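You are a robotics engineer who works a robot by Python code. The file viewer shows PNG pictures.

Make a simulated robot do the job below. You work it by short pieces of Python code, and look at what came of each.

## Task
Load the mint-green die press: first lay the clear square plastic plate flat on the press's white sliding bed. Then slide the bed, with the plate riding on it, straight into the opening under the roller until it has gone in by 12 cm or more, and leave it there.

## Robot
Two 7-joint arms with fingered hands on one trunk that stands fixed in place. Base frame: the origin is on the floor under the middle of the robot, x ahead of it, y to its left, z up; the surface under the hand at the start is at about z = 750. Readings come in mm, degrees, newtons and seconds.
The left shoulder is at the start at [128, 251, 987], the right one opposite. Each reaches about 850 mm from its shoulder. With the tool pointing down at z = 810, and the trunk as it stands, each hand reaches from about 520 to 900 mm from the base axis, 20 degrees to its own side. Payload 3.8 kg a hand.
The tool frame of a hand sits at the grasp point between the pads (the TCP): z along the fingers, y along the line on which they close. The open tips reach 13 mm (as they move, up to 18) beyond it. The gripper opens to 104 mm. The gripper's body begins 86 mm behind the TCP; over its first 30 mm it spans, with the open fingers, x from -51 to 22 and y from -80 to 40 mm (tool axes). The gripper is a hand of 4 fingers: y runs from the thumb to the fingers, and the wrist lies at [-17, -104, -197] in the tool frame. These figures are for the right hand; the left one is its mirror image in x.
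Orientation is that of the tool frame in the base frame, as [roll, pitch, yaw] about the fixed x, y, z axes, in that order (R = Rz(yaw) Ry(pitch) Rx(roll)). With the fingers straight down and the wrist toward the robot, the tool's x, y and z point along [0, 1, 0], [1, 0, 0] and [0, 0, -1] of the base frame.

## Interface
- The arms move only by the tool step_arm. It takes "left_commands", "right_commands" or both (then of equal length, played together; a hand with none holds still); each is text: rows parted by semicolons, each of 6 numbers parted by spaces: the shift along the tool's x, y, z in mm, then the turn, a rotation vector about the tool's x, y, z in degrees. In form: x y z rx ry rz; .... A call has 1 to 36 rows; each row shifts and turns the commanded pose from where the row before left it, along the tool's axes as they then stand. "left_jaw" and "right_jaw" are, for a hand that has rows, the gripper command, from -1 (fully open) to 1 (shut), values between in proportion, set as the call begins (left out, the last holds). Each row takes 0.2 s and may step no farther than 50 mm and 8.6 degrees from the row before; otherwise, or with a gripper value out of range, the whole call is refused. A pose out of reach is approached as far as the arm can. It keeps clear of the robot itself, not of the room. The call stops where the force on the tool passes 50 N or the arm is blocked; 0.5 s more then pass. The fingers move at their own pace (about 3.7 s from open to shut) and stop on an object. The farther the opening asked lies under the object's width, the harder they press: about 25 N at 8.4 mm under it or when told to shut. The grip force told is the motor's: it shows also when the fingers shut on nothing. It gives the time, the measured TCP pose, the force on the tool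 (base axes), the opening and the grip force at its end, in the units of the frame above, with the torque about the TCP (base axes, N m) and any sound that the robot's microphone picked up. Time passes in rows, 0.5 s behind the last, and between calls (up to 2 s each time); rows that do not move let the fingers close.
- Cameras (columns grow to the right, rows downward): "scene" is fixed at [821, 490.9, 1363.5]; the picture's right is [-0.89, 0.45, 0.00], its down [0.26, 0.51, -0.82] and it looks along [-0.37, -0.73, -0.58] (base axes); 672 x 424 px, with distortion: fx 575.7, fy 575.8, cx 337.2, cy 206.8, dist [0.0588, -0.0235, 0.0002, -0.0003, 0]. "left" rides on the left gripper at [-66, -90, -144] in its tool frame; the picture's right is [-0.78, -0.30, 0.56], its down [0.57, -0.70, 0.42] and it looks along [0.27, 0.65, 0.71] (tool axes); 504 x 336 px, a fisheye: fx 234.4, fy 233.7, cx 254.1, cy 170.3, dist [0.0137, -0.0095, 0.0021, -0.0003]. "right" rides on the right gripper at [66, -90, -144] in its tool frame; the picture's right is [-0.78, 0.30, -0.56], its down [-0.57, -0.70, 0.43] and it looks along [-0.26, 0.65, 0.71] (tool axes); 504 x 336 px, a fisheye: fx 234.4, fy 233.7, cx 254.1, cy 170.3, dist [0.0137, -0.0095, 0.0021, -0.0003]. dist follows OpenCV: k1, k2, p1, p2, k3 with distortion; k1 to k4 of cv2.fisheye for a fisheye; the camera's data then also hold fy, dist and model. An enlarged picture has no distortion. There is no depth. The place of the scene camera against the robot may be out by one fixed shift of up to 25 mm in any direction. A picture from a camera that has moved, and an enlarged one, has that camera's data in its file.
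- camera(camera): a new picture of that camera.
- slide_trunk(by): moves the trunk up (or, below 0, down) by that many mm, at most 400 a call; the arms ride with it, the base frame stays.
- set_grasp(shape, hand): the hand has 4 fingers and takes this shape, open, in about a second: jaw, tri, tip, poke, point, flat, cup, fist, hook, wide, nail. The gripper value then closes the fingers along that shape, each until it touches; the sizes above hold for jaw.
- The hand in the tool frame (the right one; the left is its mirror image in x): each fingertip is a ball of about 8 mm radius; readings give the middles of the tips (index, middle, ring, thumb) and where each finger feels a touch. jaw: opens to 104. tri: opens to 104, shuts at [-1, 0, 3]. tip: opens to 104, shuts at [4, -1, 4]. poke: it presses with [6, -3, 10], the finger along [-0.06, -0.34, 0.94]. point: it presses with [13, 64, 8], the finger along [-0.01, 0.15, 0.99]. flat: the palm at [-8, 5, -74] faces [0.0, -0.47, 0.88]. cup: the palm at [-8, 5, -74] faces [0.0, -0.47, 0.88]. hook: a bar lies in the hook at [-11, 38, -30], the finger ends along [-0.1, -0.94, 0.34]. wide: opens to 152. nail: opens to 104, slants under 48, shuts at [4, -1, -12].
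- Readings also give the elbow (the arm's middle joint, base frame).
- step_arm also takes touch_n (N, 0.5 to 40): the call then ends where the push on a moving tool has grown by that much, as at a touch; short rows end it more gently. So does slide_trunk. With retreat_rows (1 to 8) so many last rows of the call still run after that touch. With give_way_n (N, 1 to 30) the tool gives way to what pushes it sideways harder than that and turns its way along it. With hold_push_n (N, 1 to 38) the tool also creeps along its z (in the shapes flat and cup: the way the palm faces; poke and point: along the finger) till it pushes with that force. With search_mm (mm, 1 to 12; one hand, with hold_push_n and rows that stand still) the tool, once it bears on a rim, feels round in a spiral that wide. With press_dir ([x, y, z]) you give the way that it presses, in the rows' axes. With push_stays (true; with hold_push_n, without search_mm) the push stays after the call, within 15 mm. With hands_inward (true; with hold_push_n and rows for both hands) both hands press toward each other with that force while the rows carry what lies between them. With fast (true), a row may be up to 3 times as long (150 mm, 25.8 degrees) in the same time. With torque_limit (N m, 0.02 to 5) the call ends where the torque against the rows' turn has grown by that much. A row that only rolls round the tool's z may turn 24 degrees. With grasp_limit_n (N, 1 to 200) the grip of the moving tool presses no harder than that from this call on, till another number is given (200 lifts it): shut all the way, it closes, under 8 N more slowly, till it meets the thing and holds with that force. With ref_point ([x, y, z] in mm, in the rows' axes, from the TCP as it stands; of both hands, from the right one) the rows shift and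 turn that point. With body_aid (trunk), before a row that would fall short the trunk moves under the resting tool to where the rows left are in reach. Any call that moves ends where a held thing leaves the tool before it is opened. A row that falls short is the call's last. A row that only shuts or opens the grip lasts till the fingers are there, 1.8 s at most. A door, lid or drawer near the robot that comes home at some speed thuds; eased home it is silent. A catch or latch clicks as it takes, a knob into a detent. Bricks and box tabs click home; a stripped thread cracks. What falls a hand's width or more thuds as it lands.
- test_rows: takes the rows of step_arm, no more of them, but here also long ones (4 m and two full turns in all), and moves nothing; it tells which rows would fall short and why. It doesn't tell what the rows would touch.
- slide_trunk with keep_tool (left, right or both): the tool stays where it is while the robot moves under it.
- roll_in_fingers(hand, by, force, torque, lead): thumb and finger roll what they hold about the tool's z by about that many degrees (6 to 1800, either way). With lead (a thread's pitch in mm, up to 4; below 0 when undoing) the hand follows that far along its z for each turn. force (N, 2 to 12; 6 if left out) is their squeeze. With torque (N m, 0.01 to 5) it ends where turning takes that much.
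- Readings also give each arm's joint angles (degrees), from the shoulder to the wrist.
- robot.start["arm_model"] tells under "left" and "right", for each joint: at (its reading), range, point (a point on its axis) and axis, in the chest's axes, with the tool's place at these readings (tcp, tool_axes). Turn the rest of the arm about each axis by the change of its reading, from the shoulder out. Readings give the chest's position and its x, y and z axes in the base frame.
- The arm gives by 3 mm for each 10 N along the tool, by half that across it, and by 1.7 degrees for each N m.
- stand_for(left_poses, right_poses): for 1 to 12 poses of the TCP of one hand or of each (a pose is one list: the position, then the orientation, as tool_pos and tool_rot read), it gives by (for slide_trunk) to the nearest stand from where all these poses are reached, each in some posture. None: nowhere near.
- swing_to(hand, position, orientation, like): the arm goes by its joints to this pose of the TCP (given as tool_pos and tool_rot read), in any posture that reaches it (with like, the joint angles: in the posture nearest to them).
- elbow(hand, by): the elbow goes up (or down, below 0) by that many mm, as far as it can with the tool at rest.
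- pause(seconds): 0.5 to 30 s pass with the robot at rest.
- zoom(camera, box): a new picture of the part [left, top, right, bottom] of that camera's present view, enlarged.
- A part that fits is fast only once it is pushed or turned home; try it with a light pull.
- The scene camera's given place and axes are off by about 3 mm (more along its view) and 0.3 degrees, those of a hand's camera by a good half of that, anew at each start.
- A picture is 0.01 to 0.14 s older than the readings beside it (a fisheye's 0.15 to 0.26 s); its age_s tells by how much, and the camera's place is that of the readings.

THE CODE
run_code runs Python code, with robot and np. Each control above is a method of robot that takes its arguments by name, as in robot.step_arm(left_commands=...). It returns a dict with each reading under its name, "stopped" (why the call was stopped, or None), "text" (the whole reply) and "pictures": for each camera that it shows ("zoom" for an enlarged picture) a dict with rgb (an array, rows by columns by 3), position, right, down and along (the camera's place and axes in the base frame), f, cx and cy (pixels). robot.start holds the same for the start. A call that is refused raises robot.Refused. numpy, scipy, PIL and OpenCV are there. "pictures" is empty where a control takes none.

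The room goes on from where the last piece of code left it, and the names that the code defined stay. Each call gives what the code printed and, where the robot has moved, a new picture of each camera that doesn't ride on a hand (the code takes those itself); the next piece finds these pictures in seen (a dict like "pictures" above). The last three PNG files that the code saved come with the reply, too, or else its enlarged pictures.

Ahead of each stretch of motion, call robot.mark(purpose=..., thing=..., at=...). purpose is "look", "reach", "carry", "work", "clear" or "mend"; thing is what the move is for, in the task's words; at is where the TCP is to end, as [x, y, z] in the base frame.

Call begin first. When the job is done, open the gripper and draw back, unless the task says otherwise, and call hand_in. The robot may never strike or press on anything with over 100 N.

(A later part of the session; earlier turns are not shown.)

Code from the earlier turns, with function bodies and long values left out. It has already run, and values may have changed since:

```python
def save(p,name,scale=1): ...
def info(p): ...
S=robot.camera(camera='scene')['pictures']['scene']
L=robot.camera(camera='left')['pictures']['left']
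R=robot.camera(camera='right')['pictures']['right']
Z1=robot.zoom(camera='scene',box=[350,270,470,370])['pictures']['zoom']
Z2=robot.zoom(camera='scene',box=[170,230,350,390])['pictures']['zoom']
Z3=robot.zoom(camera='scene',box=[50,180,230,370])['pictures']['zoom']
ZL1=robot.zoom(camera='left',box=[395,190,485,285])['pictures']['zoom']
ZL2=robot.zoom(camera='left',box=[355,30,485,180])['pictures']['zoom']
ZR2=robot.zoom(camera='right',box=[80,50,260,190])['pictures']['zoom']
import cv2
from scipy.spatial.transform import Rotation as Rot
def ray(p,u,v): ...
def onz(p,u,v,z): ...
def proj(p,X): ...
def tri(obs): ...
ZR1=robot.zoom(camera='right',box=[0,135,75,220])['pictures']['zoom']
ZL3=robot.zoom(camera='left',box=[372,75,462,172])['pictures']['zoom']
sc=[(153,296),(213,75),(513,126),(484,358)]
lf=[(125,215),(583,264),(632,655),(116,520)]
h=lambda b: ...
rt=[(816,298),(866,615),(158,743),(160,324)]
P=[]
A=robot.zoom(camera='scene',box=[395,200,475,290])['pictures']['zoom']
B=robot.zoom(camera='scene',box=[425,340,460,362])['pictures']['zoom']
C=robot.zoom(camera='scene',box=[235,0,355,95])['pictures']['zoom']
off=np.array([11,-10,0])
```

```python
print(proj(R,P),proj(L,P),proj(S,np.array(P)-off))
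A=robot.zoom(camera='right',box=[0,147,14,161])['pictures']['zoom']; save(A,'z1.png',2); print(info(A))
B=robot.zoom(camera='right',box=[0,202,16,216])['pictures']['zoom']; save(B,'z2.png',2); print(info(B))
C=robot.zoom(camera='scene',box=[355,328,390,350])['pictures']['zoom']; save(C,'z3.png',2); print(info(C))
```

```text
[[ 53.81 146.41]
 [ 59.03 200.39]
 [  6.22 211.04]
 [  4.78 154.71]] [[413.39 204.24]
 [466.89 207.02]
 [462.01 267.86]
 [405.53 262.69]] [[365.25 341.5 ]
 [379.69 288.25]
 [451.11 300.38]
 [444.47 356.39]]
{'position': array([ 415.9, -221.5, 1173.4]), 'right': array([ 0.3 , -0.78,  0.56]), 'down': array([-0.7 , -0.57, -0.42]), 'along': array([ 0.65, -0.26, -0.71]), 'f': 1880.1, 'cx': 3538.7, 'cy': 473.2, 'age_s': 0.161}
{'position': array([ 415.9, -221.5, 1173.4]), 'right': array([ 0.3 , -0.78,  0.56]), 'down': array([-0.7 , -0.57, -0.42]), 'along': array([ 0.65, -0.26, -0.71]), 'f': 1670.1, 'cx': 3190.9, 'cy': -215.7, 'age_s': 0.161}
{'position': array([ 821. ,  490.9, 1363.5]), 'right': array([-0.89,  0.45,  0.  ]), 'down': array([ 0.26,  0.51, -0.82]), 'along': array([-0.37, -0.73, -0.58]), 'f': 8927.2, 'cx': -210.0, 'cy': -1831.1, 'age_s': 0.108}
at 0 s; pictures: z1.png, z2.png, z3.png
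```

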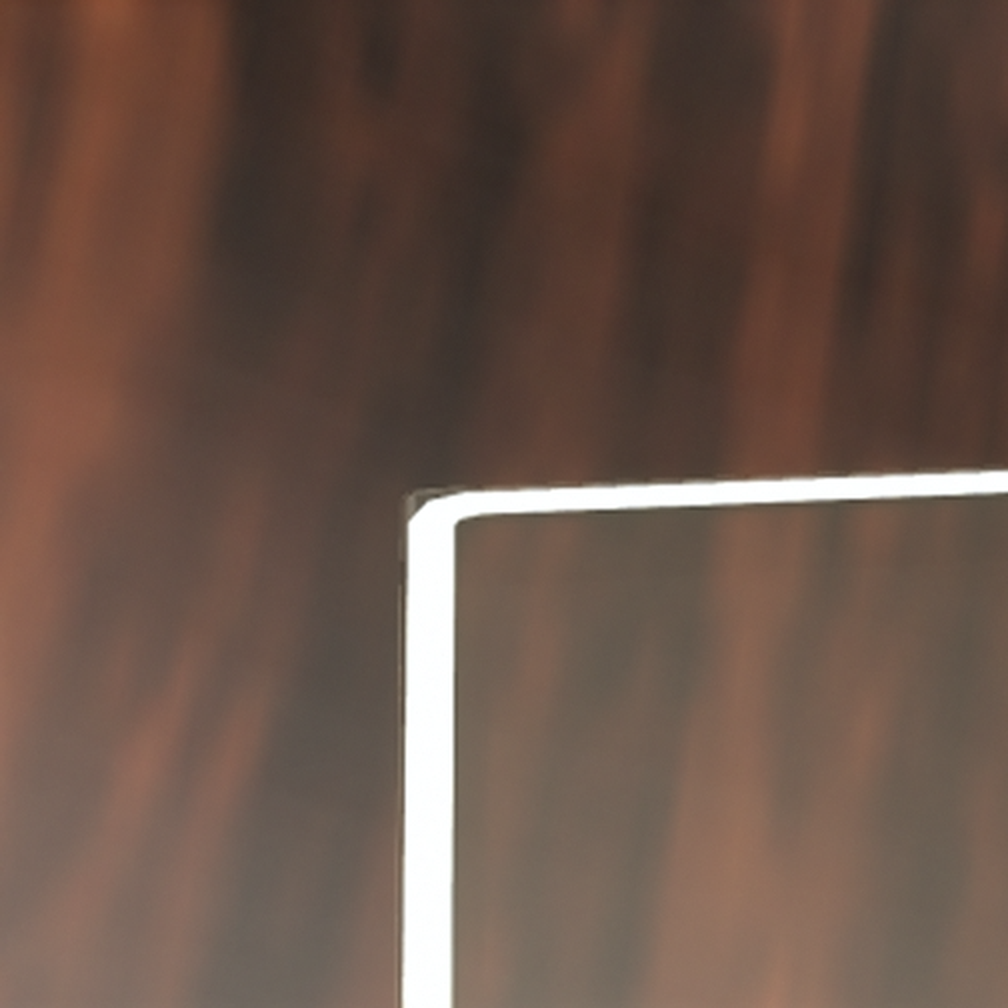

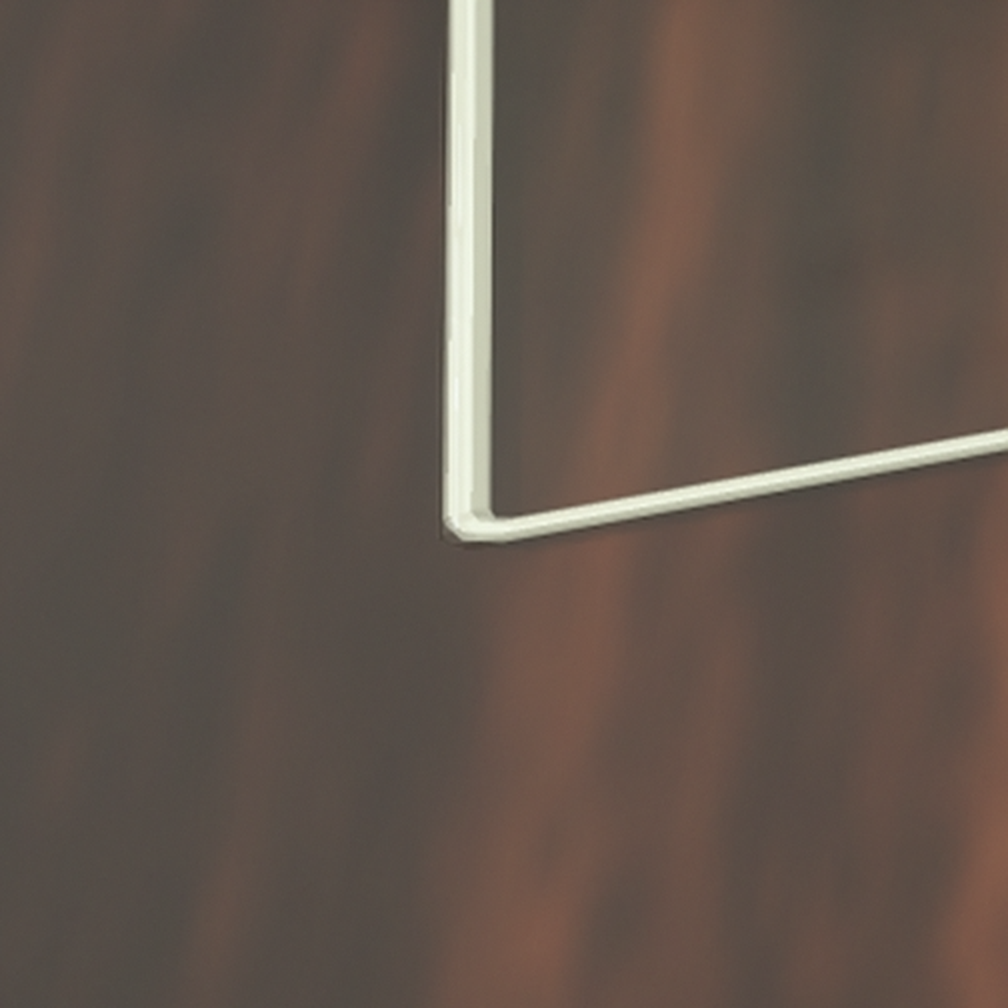

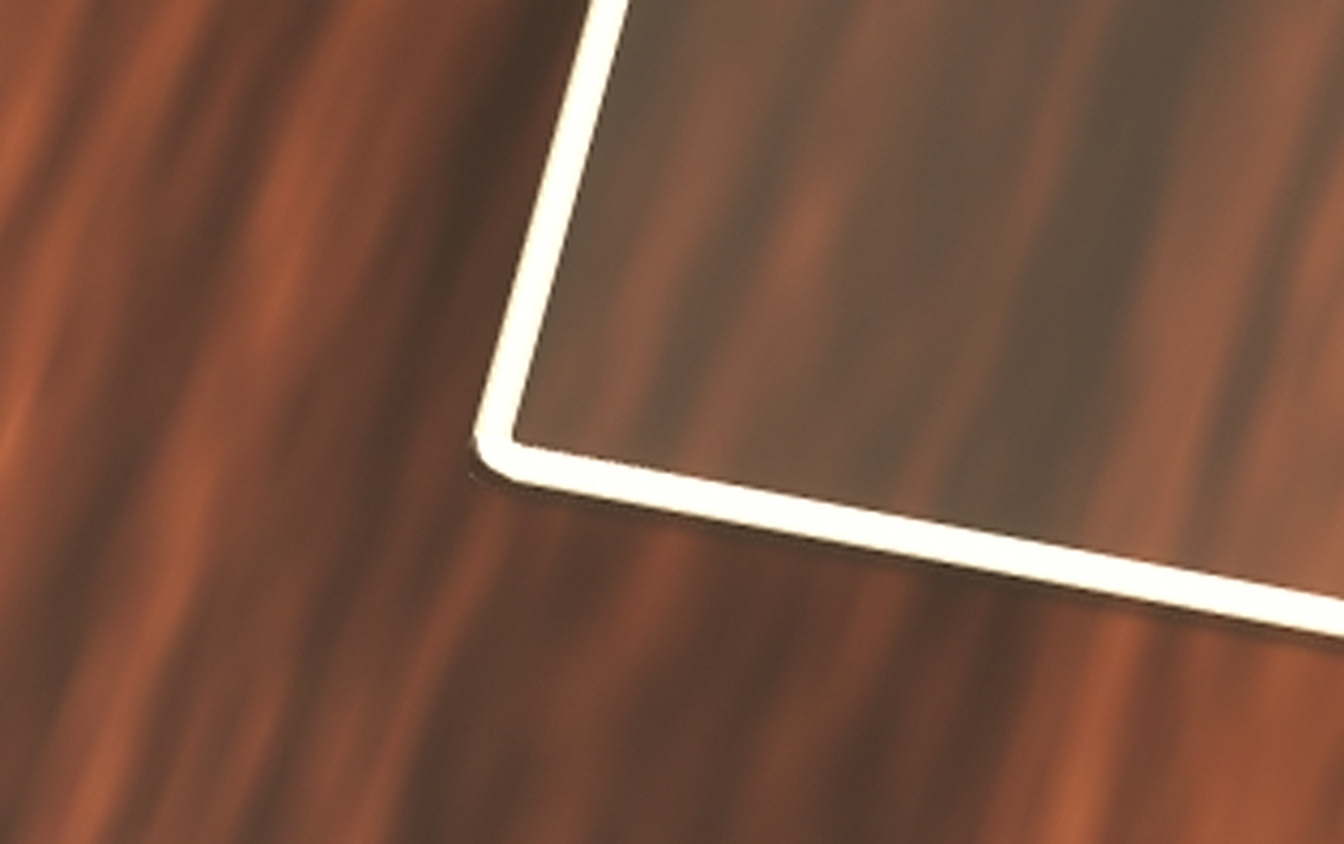

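```python
ang=np.radians(-45)
U=np.array([np.cos(ang),np.sin(ang),0]);V=np.array([-np.sin(ang),np.cos(ang),0]);Zv=np.array([0,0,1.])
T=lambda X:np.array([np.dot(X,U),np.dot(X,V),X[2]])
W=lambda u,v,z:u*U+v*V+z*Zv
def shifted(p,o): q=dict(p);q['position']=np.array(p['position'])+o;return q
off=np.array([12,-10,0.])
Z2s,Z3s,Ss=shifted(Z2,off),shifted(Z3,off),shifted(S,off)
print('plate',[T(x) for x in P])
for n,o in dict(
 railFL=[(ZR2,*h((893,523))),(Z3s,173,251),(ZL3,*h((220,9)))],
 railFR=[(ZR2,*h((967,719))),(Z3s,301,124)],
 railNL=[(ZR2,*h((197,443))),(Z2s,408,314),(ZL3,*h((67,783)))],
 railNR=[(ZR2,*h((238,753))),(Z2s,501,129),(ZL3,*h((711,801)))],
 textF=[(ZR2,*h((620,442))),(Z3s,473,179),(ZL3,*h((302,226)))],
 textc=[(ZR2,*h((597,416))),(Z3s,452,221),(ZL3,*h((183,273)))],
 textk=[(ZR2,*h((656,620))),(Z3s,532,118),(ZL3,*h((692,182)))],
 cheekLtopfront=[(ZR2,*h((607,297))),(Z3s,409,218),(ZL3,*h((38,215)))],
 crank=[(ZR2,*h((857,645))),(ZL2,*h((720,532))),(Ss,222,166)],
 crankend=[(ZR2,*h((897,805))),(ZL2,*h((968,458))),(Ss,239,149)],
).items():
    X,e=tri(o);print(n,T(X),e)
print('cheek foot',T(onz(ZR2,*h((560,833)),750)),T(onz(Z2s,197,346,750)),T(onz(ZL3,*h((820,523)),750)))
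print('base near',T(onz(ZL3,*h((380,821)),780)),T(onz(ZL3,*h((380,877)),750)))
print('edge',T(onz(Ss,503.5,270,750)),T(onz(Ss,486,423,750)),T(onz(ZL1,0,341,750)),T(onz(ZL1,378,503,750)))
print('tris',T(onz(L,318,251,750)),T(onz(L,298,252,750)))
def Rm(rpy): return Rot.from_euler('xyz',rpy,degrees=True).as_matrix()
def rpy(M): return Rot.from_matrix(M).as_euler('xyz',degrees=True)
for v in (336,380,430):
  poses=[list(W(299,334,762))+[180,0,139],list(W(186,v,757))+[180,0,135],list(W(512,401,802))+[180,0,135]]
  poses=[[float(a) for a in p] for p in poses]
  print(v,robot.stand_for(right_poses=poses)['text'])
  print(v,'L',robot.stand_for(left_poses=poses)['text'])
  print(v,'L2',robot.stand_for(left_poses=[p[:5]+[p[5]-180] for p in poses])['text'])
```

```text
plate [array([381.72, 394.26, 748.02]), array([389.3 , 285.79, 749.32]), array([280.88, 278.23, 749.83]), array([273.  , 386.57, 748.94])]
railFL [806.6  470.96 786.21] [3.0, 2.2, 0.9]
railFR [806.92 331.69 786.56] [2.3, 2.3]
railNL [467.39 470.93 786.12] [3.8, 1.2, 2.7]
railNR [467.3  332.17 786.83] [2.8, 0.6, 2.2]
textF [602.13 426.66 865.2 ] [4.8, 2.2, 3.0]
textc [602.95 453.37 853.45] [2.8, 1.7, 1.1]
textk [603.31 349.33 853.04] [2.8, 1.5, 1.4]
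cheekLtopfront [605.33 488.05 885.07] [4.2, 2.2, 2.2]
crank [637.14 291.13 927.77] [3.4, 0.7, 3.1]
crankend [637.17 230.3  924.11] [1.4, 3.2, 2.7]
cheek foot [582.58 303.77 750.  ] [573.36 494.41 750.  ] [573.45 308.09 750.  ]
base near [459.11 393.16 780.  ] [456.25 391.87 750.  ]
edge [213.28 184.39 750.  ] [210.3  472.96 750.  ] [208.13 410.   750.  ] [209.03 259.55 750.  ]
tris [256.05 558.9  750.  ] [242.42 600.49 750.  ]
336 by: 100.0
336 L by: 0.0
336 L2 by: None
380 by: 0.0
380 L by: 0.0
380 L2 by: None
430 by: 0.0
430 L by: 0.0
430 L2 by: None
at 0 s; pictures: scene
```

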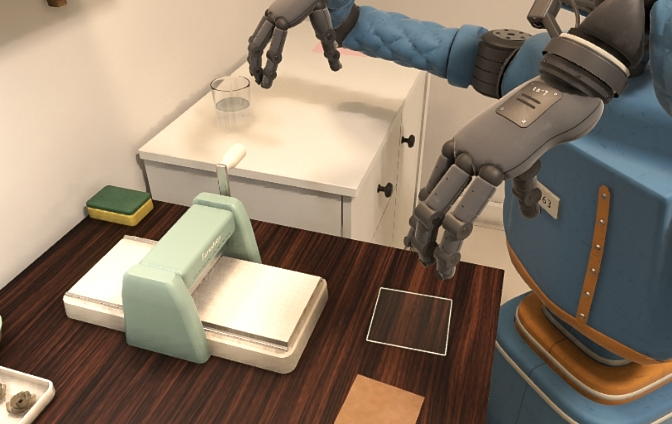

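```python
from scipy.spatial.transform import Slerp
from scipy.interpolate import CubicSpline, PchipInterpolator
print('glass rim',tri([(Ss,230,83),(R,347,307)]))
print('cab corner',tri([(Ss,355,189),(R,138,299)]))
last=robot.start
def pose(hand,r=None):
    r=r or last
    return np.array(r[hand+'_tool_pos'],float),Rm(r[hand+'_tool_rot'])
def rows_from(p0,R0,poses):
    out=[];p,Rc=p0,R0
    for q,Rq in poses:
        d=Rc.T@(np.array(q)-p); w=Rot.from_matrix(Rc.T@Rq).as_rotvec(degrees=True)
        out.append(' '.join('%.3f'%a for a in list(d)+list(w)));p,Rc=np.array(q),Rq
    return '; '.join(out)
def line(p0,R0,p1,R1,n):
    s=Slerp([0,1],Rot.from_matrix([R0,R1]))
    return [(p0+(p1-p0)*t,s(t).as_matrix()) for t in np.arange(1,n+1)/n]
p0,R0=pose('right')
RA=Rm([180,0,139]);RB=Rm([180,0,135])
for vB in (336,360,380):
    way=[(W(299,334,840),RA),(W(299,334,762),RA),(W(186,vB,762),RB),(W(186,vB,756),RB),(W(200,vB,830),RB),(W(512,401,830),RB),(W(512,401,802),RB)]
    r=robot.test_rows(right_commands=rows_from(p0,R0,way));print(vB,r['text'])
print(r.keys())
p0,R0=pose('left')
r=robot.test_rows(left_commands=rows_from(p0,R0,way));print('left',r['text'])
```

```text
glass rim (array([ 526.24, -608.67,  892.39]), [1.6, 1.6])
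cab corner (array([ 414.44, -272.61,  796.29]), [0.4, 0.4])
336 right hand would fall short: row 3, 4 (row 3: the arm would meet the robot's body; short by 4.0 mm and 0.0 degrees; another posture of the arm reaches the last pose; with body_aid the robot looks for a place from which the rows are in reach)
right fingertips at the last pose, as now bent (base frame): [[678.0, -28.0, 801.0], [695.0, -43.0, 800.0], [711.0, -61.0, 804.0], [602.0, -121.0, 803.0]]
360 every row is in reach
right fingertips at the last pose, as now bent (base frame): [[678.0, -28.0, 801.0], [695.0, -43.0, 800.0], [711.0, -61.0, 804.0], [602.0, -121.0, 803.0]]
380 every row is in reach
right fingertips at the last pose, as now bent (base frame): [[678.0, -28.0, 801.0], [695.0, -43.0, 800.0], [711.0, -61.0, 804.0], [602.0, -121.0, 803.0]]
dict_keys(['stopped', 'text', 'every row is in reach', 'right fingertips at the last pose, as now bent (base frame)', 'pictures'])
left every row is in reach
left fingertips at the last pose, as now bent (base frame): [[694.0, -46.0, 800.0], [679.0, -29.0, 799.0], [662.0, -12.0, 803.0], [602.0, -122.0, 802.0]]
at 0 s; pictures: scene
```

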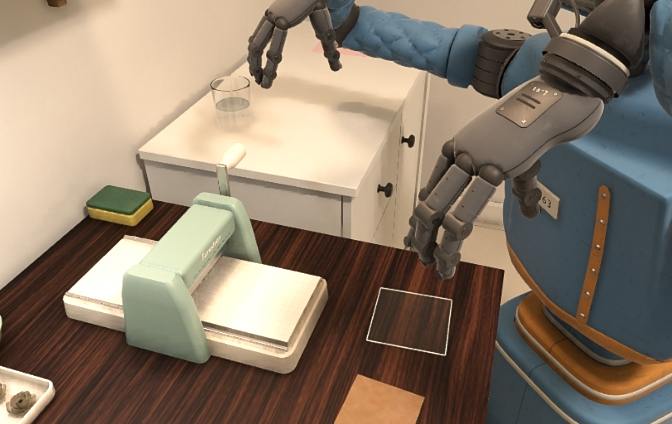

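```python
def bez(ctrl,R0,R1,n,rot_end=1.0,rot_start=0.0):
    ctrl=[np.array(c,float) for c in ctrl]
    def B(t):
        c=ctrl
        while len(c)>1: c=[a*(1-t)+b*t for a,b in zip(c[:-1],c[1:])]
        return c[0]
    ts=np.linspace(0,1,400);pts=np.array([B(t) for t in ts])
    s=np.r_[0,np.cumsum(np.linalg.norm(np.diff(pts,axis=0),axis=1))];s=s/max(s[-1],1e-9)
    sl=Slerp([0,1],Rot.from_matrix([R0,R1]));out=[]
    for i in range(1,n+1):
        a=i/n;e=0.35*a+0.65*(3*a*a-2*a**3)
        out.append((B(np.interp(e,s,ts)),sl(np.clip((e-rot_start)/(rot_end-rot_start),0,1)).as_matrix()))
    return out
def tips(hand,r=None):
    r=r or last;p,M=pose(hand,r)
    return np.array([T(p+M@np.array(t)) for t in r[hand+'_fingertips']])
def rep(r,hand='right'):
    global last;last=r
    print('stopped',r['stopped'],'t',r['time'])
    for k,v in r.items():
        if k.startswith(hand) or (not k.startswith('left') and not k.startswith('right') and k not in('text','pictures','stopped','time','chest axes')): print(' ',k,v)
    print('  T',T(pose(hand)[0]),'tips',tips(hand).round(1).tolist())
fl=lambda X:[float(a) for a in X]
pA=W(300,334,795)
robot.mark(purpose='reach',thing='clear square plastic plate',at=fl(W(300,334,759)))
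r=robot.set_grasp(shape='wide',hand='right');rep(r)
p0,R0=pose('right')
path=bez([p0,W(400,290,1000),W(300,334,900),pA],R0,RA,14,0.85)
rows=rows_from(p0,R0,path);t=robot.test_rows(right_commands=rows);print(t['text'])
if 'every row' in t['text']:
    r=robot.step_arm(right_commands=rows,right_jaw=-0.62);rep(r)
    R1=robot.camera(camera='right')['pictures']['right'];save(R1,'r.png',2)
    L1=robot.camera(camera='left')['pictures']['left'];save(L1,'l.png',2)
```

```text
stopped None t 0.9
  right_tool_pos [504.7, -286.9, 1028.3]
  right_tool_rot [-179.9, 0.0, 89.9]
  right_contact_force [-0.1, 0.2, 0.3]
  right_wrist_torque [0.01, 0.0, -0.02]
  right_gripper_width 149.3
  right_gripper_force 0.0
  right_shape wide
  right_fingertips [[14.4, 81.5, -14.4], [-11.2, 81.2, -11.2], [-36.6, 78.9, -12.6], [0.2, -83.0, -12.6]]
  right_joint angles [109.5, 55.5, -41.3, 119.6, -97.9, 115.4, -125.8]
  right_elbow [326.7, -505.8, 1019.3]
  trunk travel left (down, up) [-143.0, 613.0]
  chest position [113.3, 0.0, 991.4]
  T [ 559.75  154.01 1028.3 ] tips [[607.3, 221.8, 1042.6], [625.2, 203.4, 1039.4], [641.5, 183.8, 1040.8], [500.8, 95.6, 1041.0]]
every row is in reach
right fingertips at the last pose, as now bent (base frame): [[489.0, 96.0, 811.0], [508.0, 79.0, 808.0], [526.0, 60.0, 810.0], [392.0, -38.0, 810.0]]
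stopped None t 4.8
  right_tool_pos [446.9, 24.5, 795.4]
  right_tool_rot [-179.9, 0.2, 139.0]
  right_contact_force [-0.2, -0.6, 0.0]
  right_wrist_torque [0.0, -0.02, 0.04]
  right_gripper_width 121.8
  right_gripper_force 0.0
  right_shape wide
  right_fingertips [[12.7, 68.6, -3.1], [-10.7, 69.3, -0.8], [-35.7, 69.3, -5.1], [0.0, -70.1, -4.4]]
  right_joint angles [97.5, 24.2, -79.5, 129.7, -123.0, 79.3, -124.5]
  right_elbow [430.4, -354.3, 942.4]
  right joints allow a turn about the tool's z of [360.0, -30.0]
  trunk travel left (down, up) [-143.0, 613.0]
  chest position [112.8, 1.0, 990.1]
  T [298.68 333.33 795.4 ] tips [[281.2, 400.9, 798.3], [304.5, 403.2, 796.1], [329.4, 405.0, 800.5], [303.6, 263.4, 799.9]]
at 5 s; pictures: scene, r.png, l.png
```

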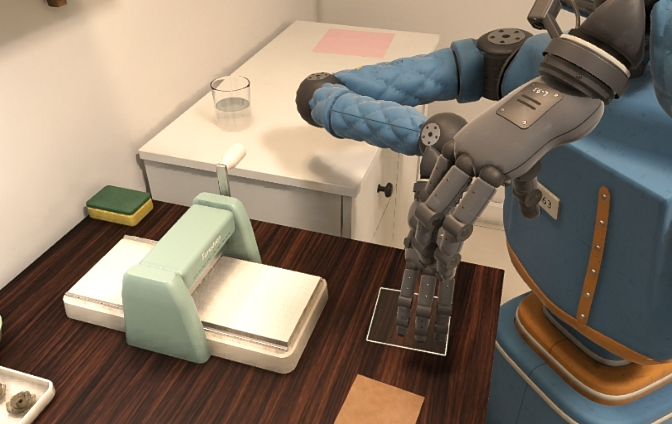

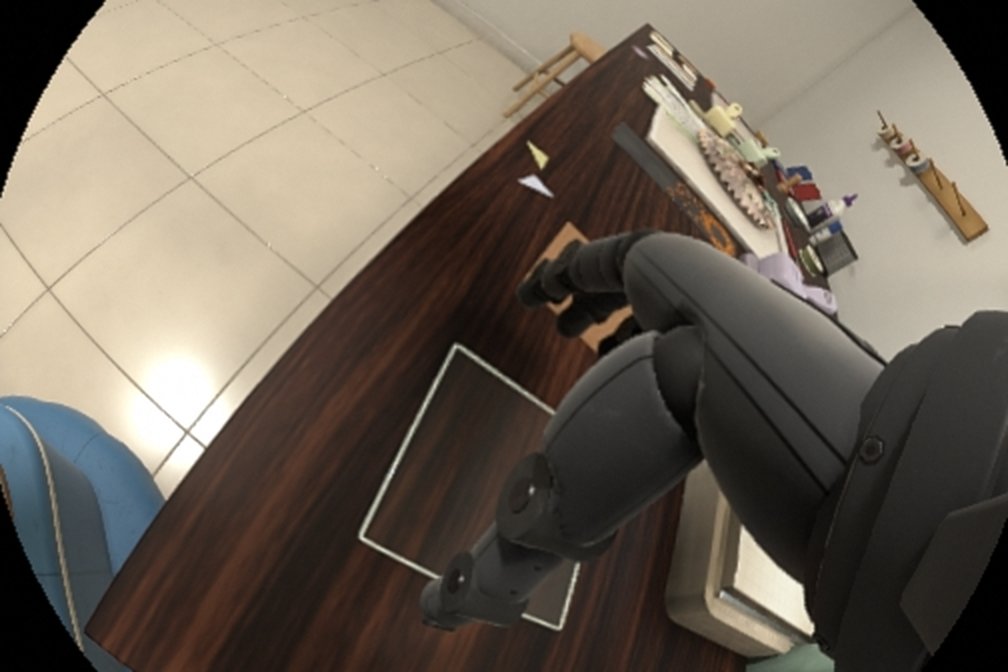

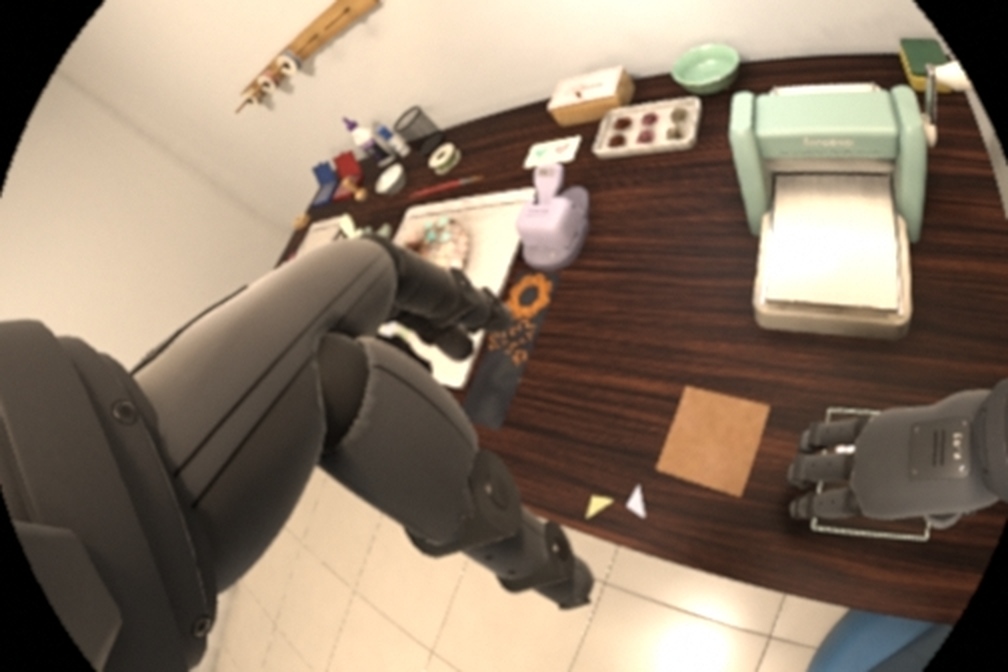

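```python
A=robot.zoom(camera='right',box=[218,163,240,185])['pictures']['zoom']; save(A,'z1.png',2); print(info(A))
B=robot.zoom(camera='right',box=[170,257,192,279])['pictures']['zoom']; save(B,'z2.png',2); print(info(B))
C=robot.zoom(camera='right',box=[268,302,290,324])['pictures']['zoom']; save(C,'z3.png',2); print(info(C))
for z in (750,752,754):
    c=[T(onz(R1,*h(q),z)) for q in [(456,346),(362,537),(560,627)]];print(c,np.linalg.norm(c[0]-c[1]),np.linalg.norm(c[2]-c[1]))
print([T(onz(R1,*h(q),750)) for q in [(86,630),(205,447),(332,298),(510,137)]])
```

```text
{'position': array([339.3,   0.9, 939.6]), 'right': array([ 0.78, -0.28,  0.56]), 'down': array([-0.03, -0.91, -0.42]), 'along': array([ 0.63,  0.31, -0.71]), 'f': 1880.1, 'cx': 454.5, 'cy': 221.7, 'age_s': 0.178}
{'position': array([339.3,   0.9, 939.6]), 'right': array([ 0.78, -0.28,  0.56]), 'down': array([-0.03, -0.91, -0.42]), 'along': array([ 0.63,  0.31, -0.71]), 'f': 1880.1, 'cx': 899.2, 'cy': -615.4, 'age_s': 0.178}
{'position': array([339.3,   0.9, 939.6]), 'right': array([ 0.78, -0.28,  0.56]), 'down': array([-0.03, -0.91, -0.42]), 'along': array([ 0.63,  0.31, -0.71]), 'f': 1880.1, 'cx': 19.6, 'cy': -1069.0, 'age_s': 0.178}
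[array([274.05, 390.09, 750.  ]), array([282.28, 281.68, 750.  ]), array([390.98, 289.82, 750.  ])] 108.72897567801172 109.0008406475739
[array([273.68, 388.52, 752.  ]), array([281.83, 281.24, 752.  ]), array([389.38, 289.3 , 752.  ])] 107.58204555482595 107.85104275044755
[array([273.31, 386.94, 754.  ]), array([281.38, 280.81, 754.  ]), array([387.78, 288.78, 754.  ])] 106.43511543164018 106.70124485332124
[array([212.5 , 185.09, 750.  ]), array([210.84, 273.18, 750.  ]), array([210.42, 365.18, 750.  ]), array([215.3 , 596.94, 750.  ])]
at 5 s; pictures: z1.png, z2.png, z3.png
```

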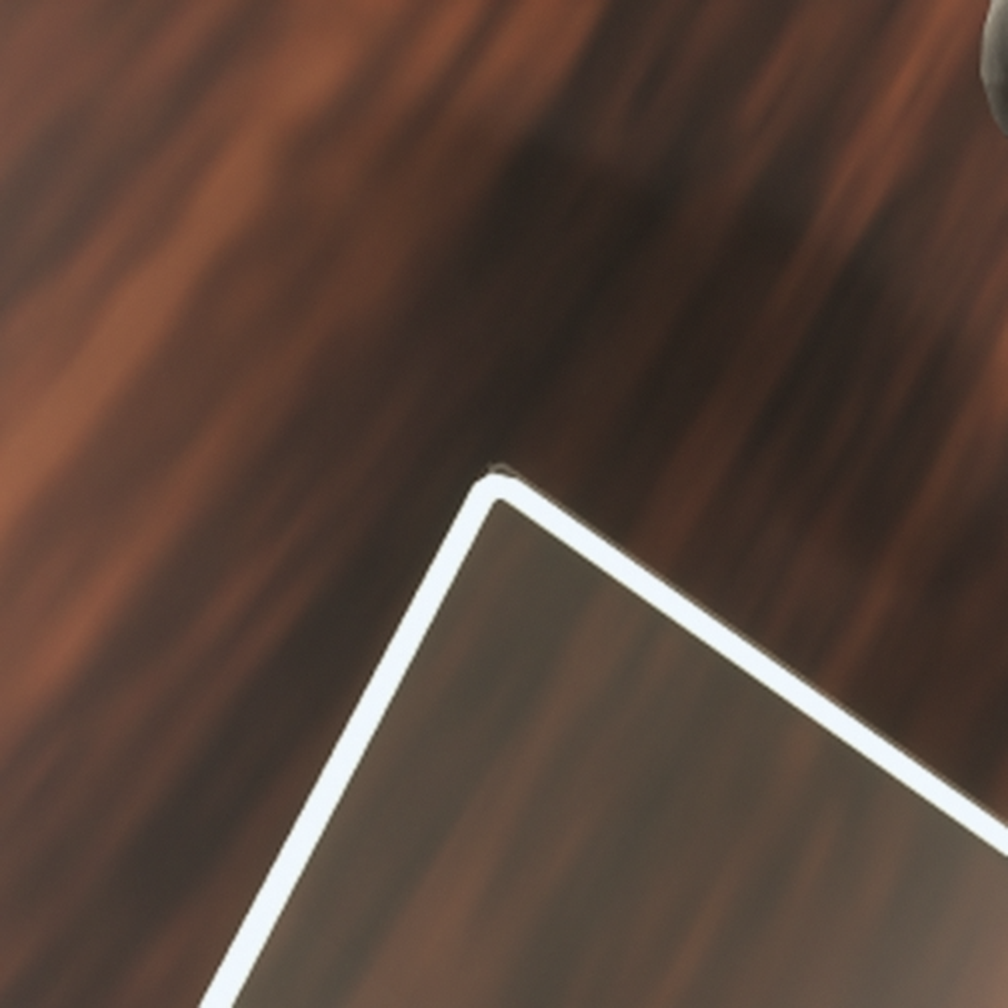

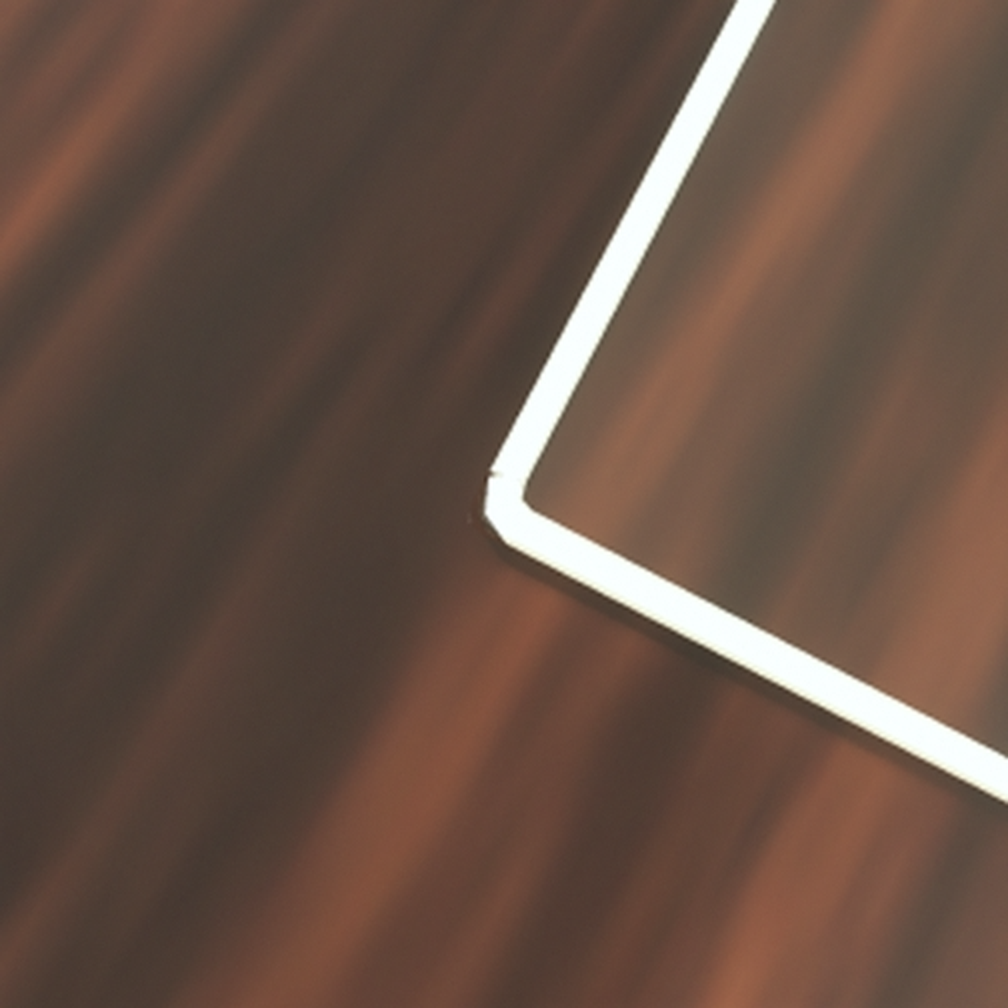

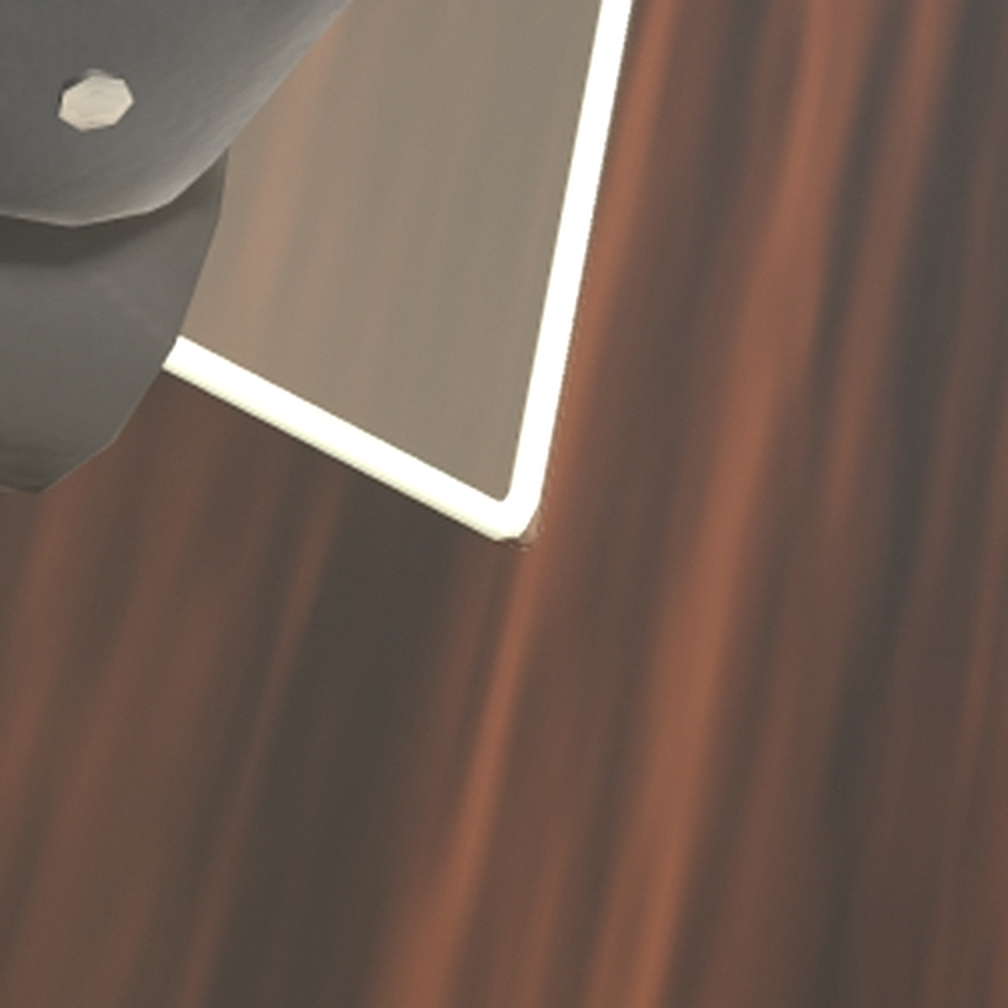

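```python
def tilt(yaw,ry,rx): return Rm([180,0,yaw])@Rot.from_euler('y',ry,degrees=True).as_matrix()@Rot.from_euler('x',rx,degrees=True).as_matrix()
jawW=lambda w:1-2*w/150.4
RA2=tilt(139.3,-3,-1.1)
p0,R0=pose('right')
path=line(p0,R0,W(299.3,336.8,770),RA2,5)+line(W(299.3,336.8,770),RA2,W(299.3,336.8,755),RA2,8)
robot.mark(purpose='reach',thing='clear square plastic plate',at=fl(W(299.3,336.8,758)))
r=robot.step_arm(right_commands=rows_from(p0,R0,path),right_jaw=jawW(112),touch_n=2.0);rep(r)
print(r['text'])
R2=robot.camera(camera='right')['pictures']['right']
A=robot.zoom(camera='right',box=[170,120,340,335])['pictures']['zoom']; save(A,'z1.png',2)
B=robot.zoom(camera='scene',box=[360,290,470,370])['pictures']['zoom']; save(B,'z2.png',2)
```

```text
stopped stopped in row 13 (right hand): the force on the tool changed by as much as was asked; the commanded pose now lies on the row's line, as far along as the tool got t 8.2
  right_tool_pos [448.7, 27.5, 757.0]
  right_tool_rot [178.7, 2.8, 139.4]
  right_contact_force [0.1, -0.6, 1.6]
  right_wrist_torque [0.02, -0.03, 0.02]
  right_gripper_width 112.8
  right_gripper_force 0.1
  right_shape wide
  right_fingertips [[13.9, 64.2, 0.5], [-11.3, 64.3, 1.8], [-34.8, 65.1, -2.1], [0.4, -65.2, -1.8]]
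  right_touch [None, [-7.2, 67.9, 9.5], None, [0.8, -63.3, 6.4]]
  right_joint angles [93.8, 23.8, -84.6, 129.9, -132.3, 77.8, -124.1]
  right_elbow [428.9, -351.2, 922.0]
  right joints allow a turn about the tool's z of [310.0, -30.0]
  trunk travel left (down, up) [-142.0, 614.0]
  chest position [112.7, 1.0, 990.1]
  stopped in row 13 (right hand) the force on the tool changed by as much as was asked; the commanded pose now lies on the row's line, as far along as the tool got
  T [297.83 336.72 757.  ] tips [[279.0, 399.7, 757.3], [304.2, 401.7, 757.2], [327.3, 404.2, 762.3], [302.4, 271.7, 757.3]]
time: 8.2
left_tool_pos: [535.2, 171.7, 1054.0]
left_tool_rot: [180.0, 0.0, 89.9]
left_contact_force: [0.6, -0.3, -0.4]
left_wrist_torque: [0.02, -0.02, 0.01]
left_gripper_width: 103.5
left_gripper_force: 0.1
left_shape: jaw
left_fingertips: [[-11.8, 58.7, 2.2], [10.9, 60.1, 3.3], [34.3, 59.9, 0.1], [0.1, -59.9, 0.9]]
left_joint angles: [121.4, 36.5, -54.7, 109.9, 79.0, -115.6, 65.3]
left_elbow: [388.1, 424.0, 1070.9]
right_tool_pos: [448.7, 27.5, 757.0]
right_tool_rot: [178.7, 2.8, 139.4]
right_contact_force: [0.1, -0.6, 1.6]
right_wrist_torque: [0.02, -0.03, 0.02]
right_gripper_width: 112.8
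right_gripper_force: 0.1
right_shape: wide
right_fingertips: [[13.9, 64.2, 0.5], [-11.3, 64.3, 1.8], [-34.8, 65.1, -2.1], [0.4, -65.2, -1.8]]
right_touch: [-, [-7.2, 67.9, 9.5], -, [0.8, -63.3, 6.4]]
right_joint angles: [93.8, 23.8, -84.6, 129.9, -132.3, 77.8, -124.1]
right_elbow: [428.9, -351.2, 922.0]
right joints allow a turn about the tool's z of: [310.0, -30.0]
trunk travel left (down, up): [-142.0, 614.0]
chest position: [112.7, 1.0, 990.1]
chest axes: [[0.9559, -0.0001, -0.2936], [0.0, 1.0, -0.0004], [0.2936, 0.0004, 0.9559]]
stopped in row 13 (right hand): the force on the tool changed by as much as was asked; the commanded pose now lies on the row's line, as far along as the tool got
at 8 s; pictures: scene, z1.png, z2.png
```

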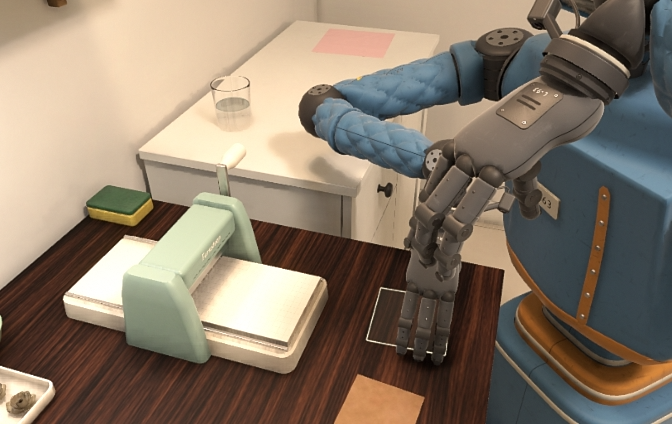

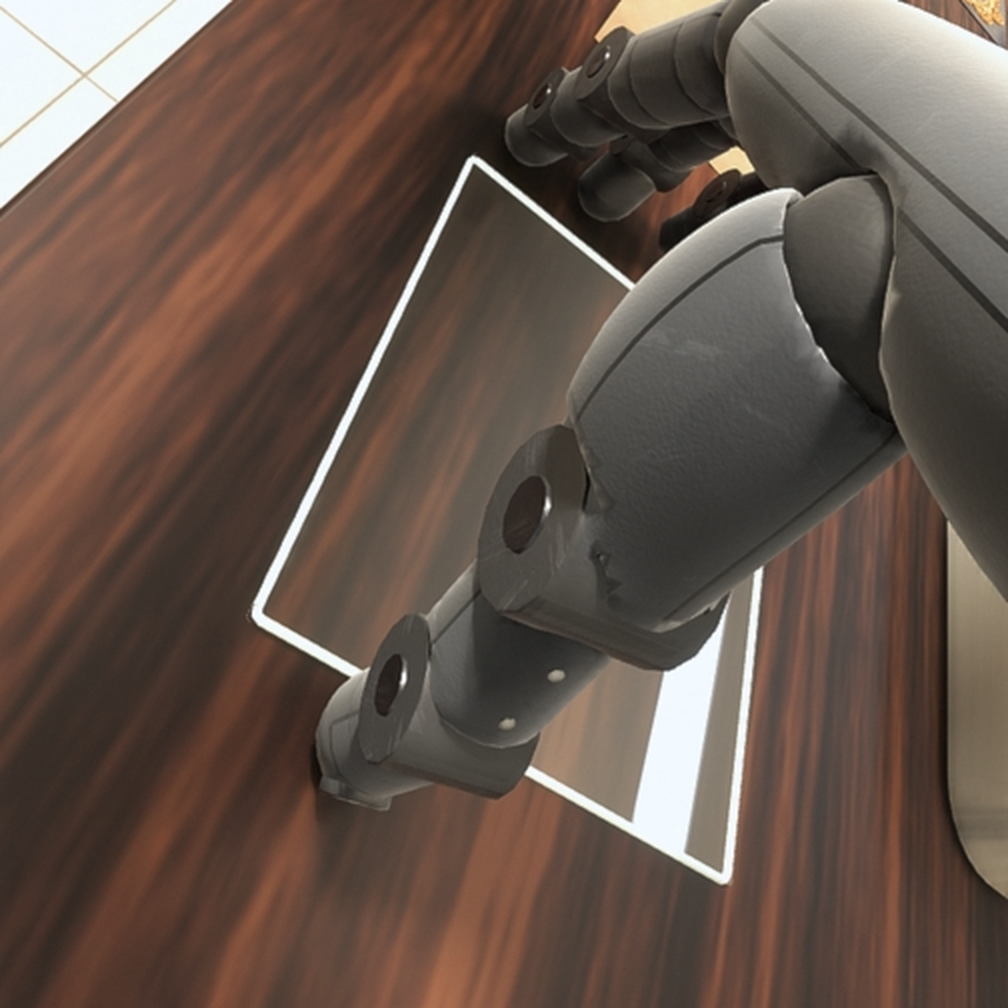

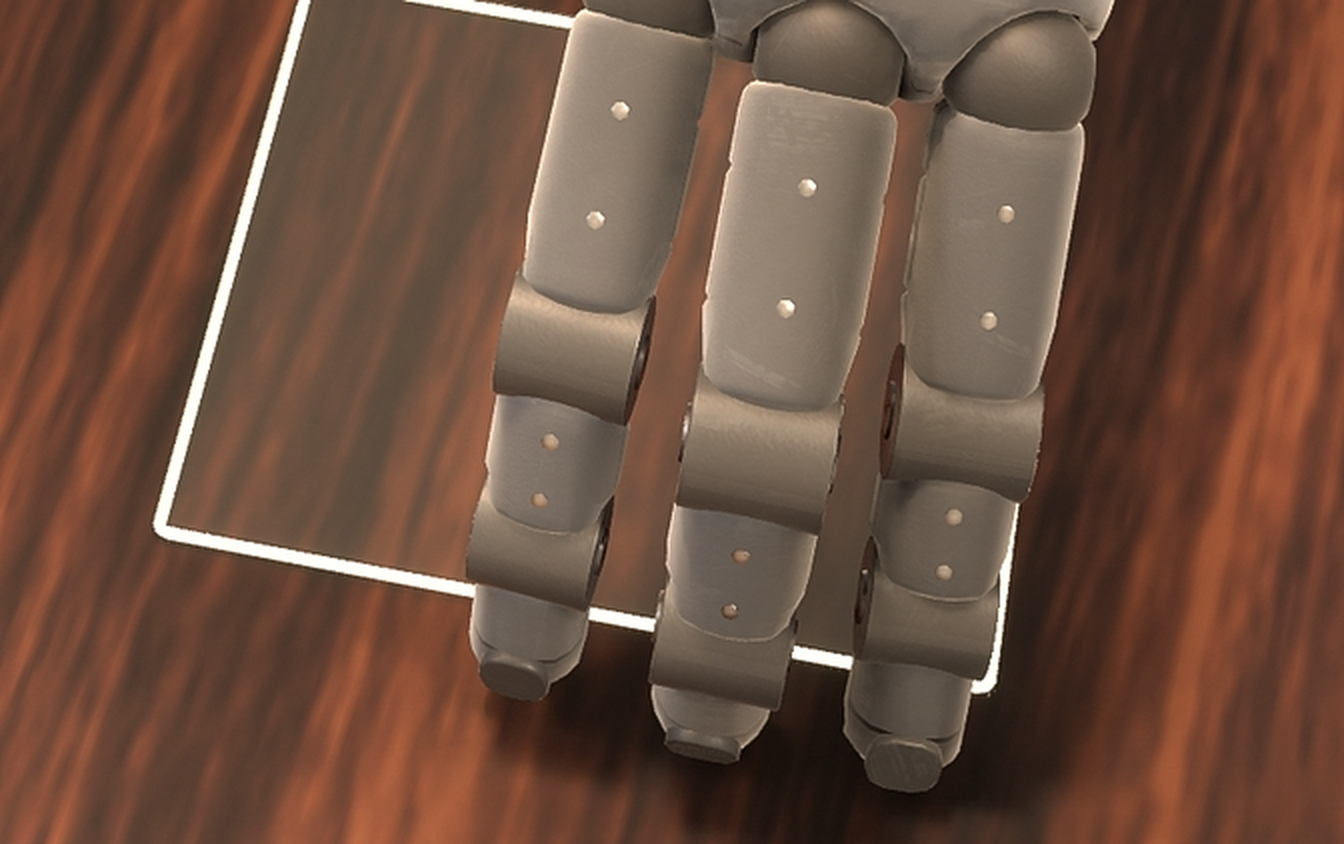

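```python
zero=lambda n:'; '.join(['0 0 0 0 0 0']*n)
r=robot.step_arm(right_commands='0 0 -0.7 0 0 0; 0 0 -0.7 0 0 0; '+zero(3),right_jaw=jawW(98),grasp_limit_n=4,hold_push_n=1.5);rep(r)
A=robot.zoom(camera='right',box=[170,120,340,335])['pictures']['zoom']; save(A,'z1.png',2)
B=robot.zoom(camera='right',box=[240,135,310,190])['pictures']['zoom']; save(B,'z2.png',2)
```

```text
stopped None t 10.1
  right_tool_pos [448.5, 26.5, 762.5]
  right_tool_rot [178.6, 2.7, 139.3]
  right_contact_force [-1.4, -1.0, 4.6]
  right_mean force [-0.39, -0.17, 3.22]
  right_wrist_torque [0.02, -0.01, -0.01]
  right_gripper_width 93.4
  right_gripper_force 3.4
  right_shape wide
  right_fingertips [[12.0, 54.4, 4.1], [-11.1, 55.5, 3.9], [-34.0, 52.0, 0.6], [-0.1, -57.8, 2.2]]
  right_touch [[12.4, 53.9, 9.1], None, None, [0.2, -55.3, 7.4]]
  right_joint angles [94.2, 23.9, -84.1, 130.2, -131.7, 78.0, -124.0]
  right_elbow [427.4, -353.7, 921.8]
  right joints allow a turn about the tool's z of [310.0, -30.0]
  trunk travel left (down, up) [-142.0, 614.0]
  chest position [112.3, 0.9, 990.2]
  T [298.4  335.88 762.5 ] tips [[282.5, 389.3, 759.2], [305.4, 392.1, 760.5], [328.3, 390.3, 764.8], [303.0, 278.3, 758.9]]
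at 10 s; pictures: scene, z1.png, z2.png
```

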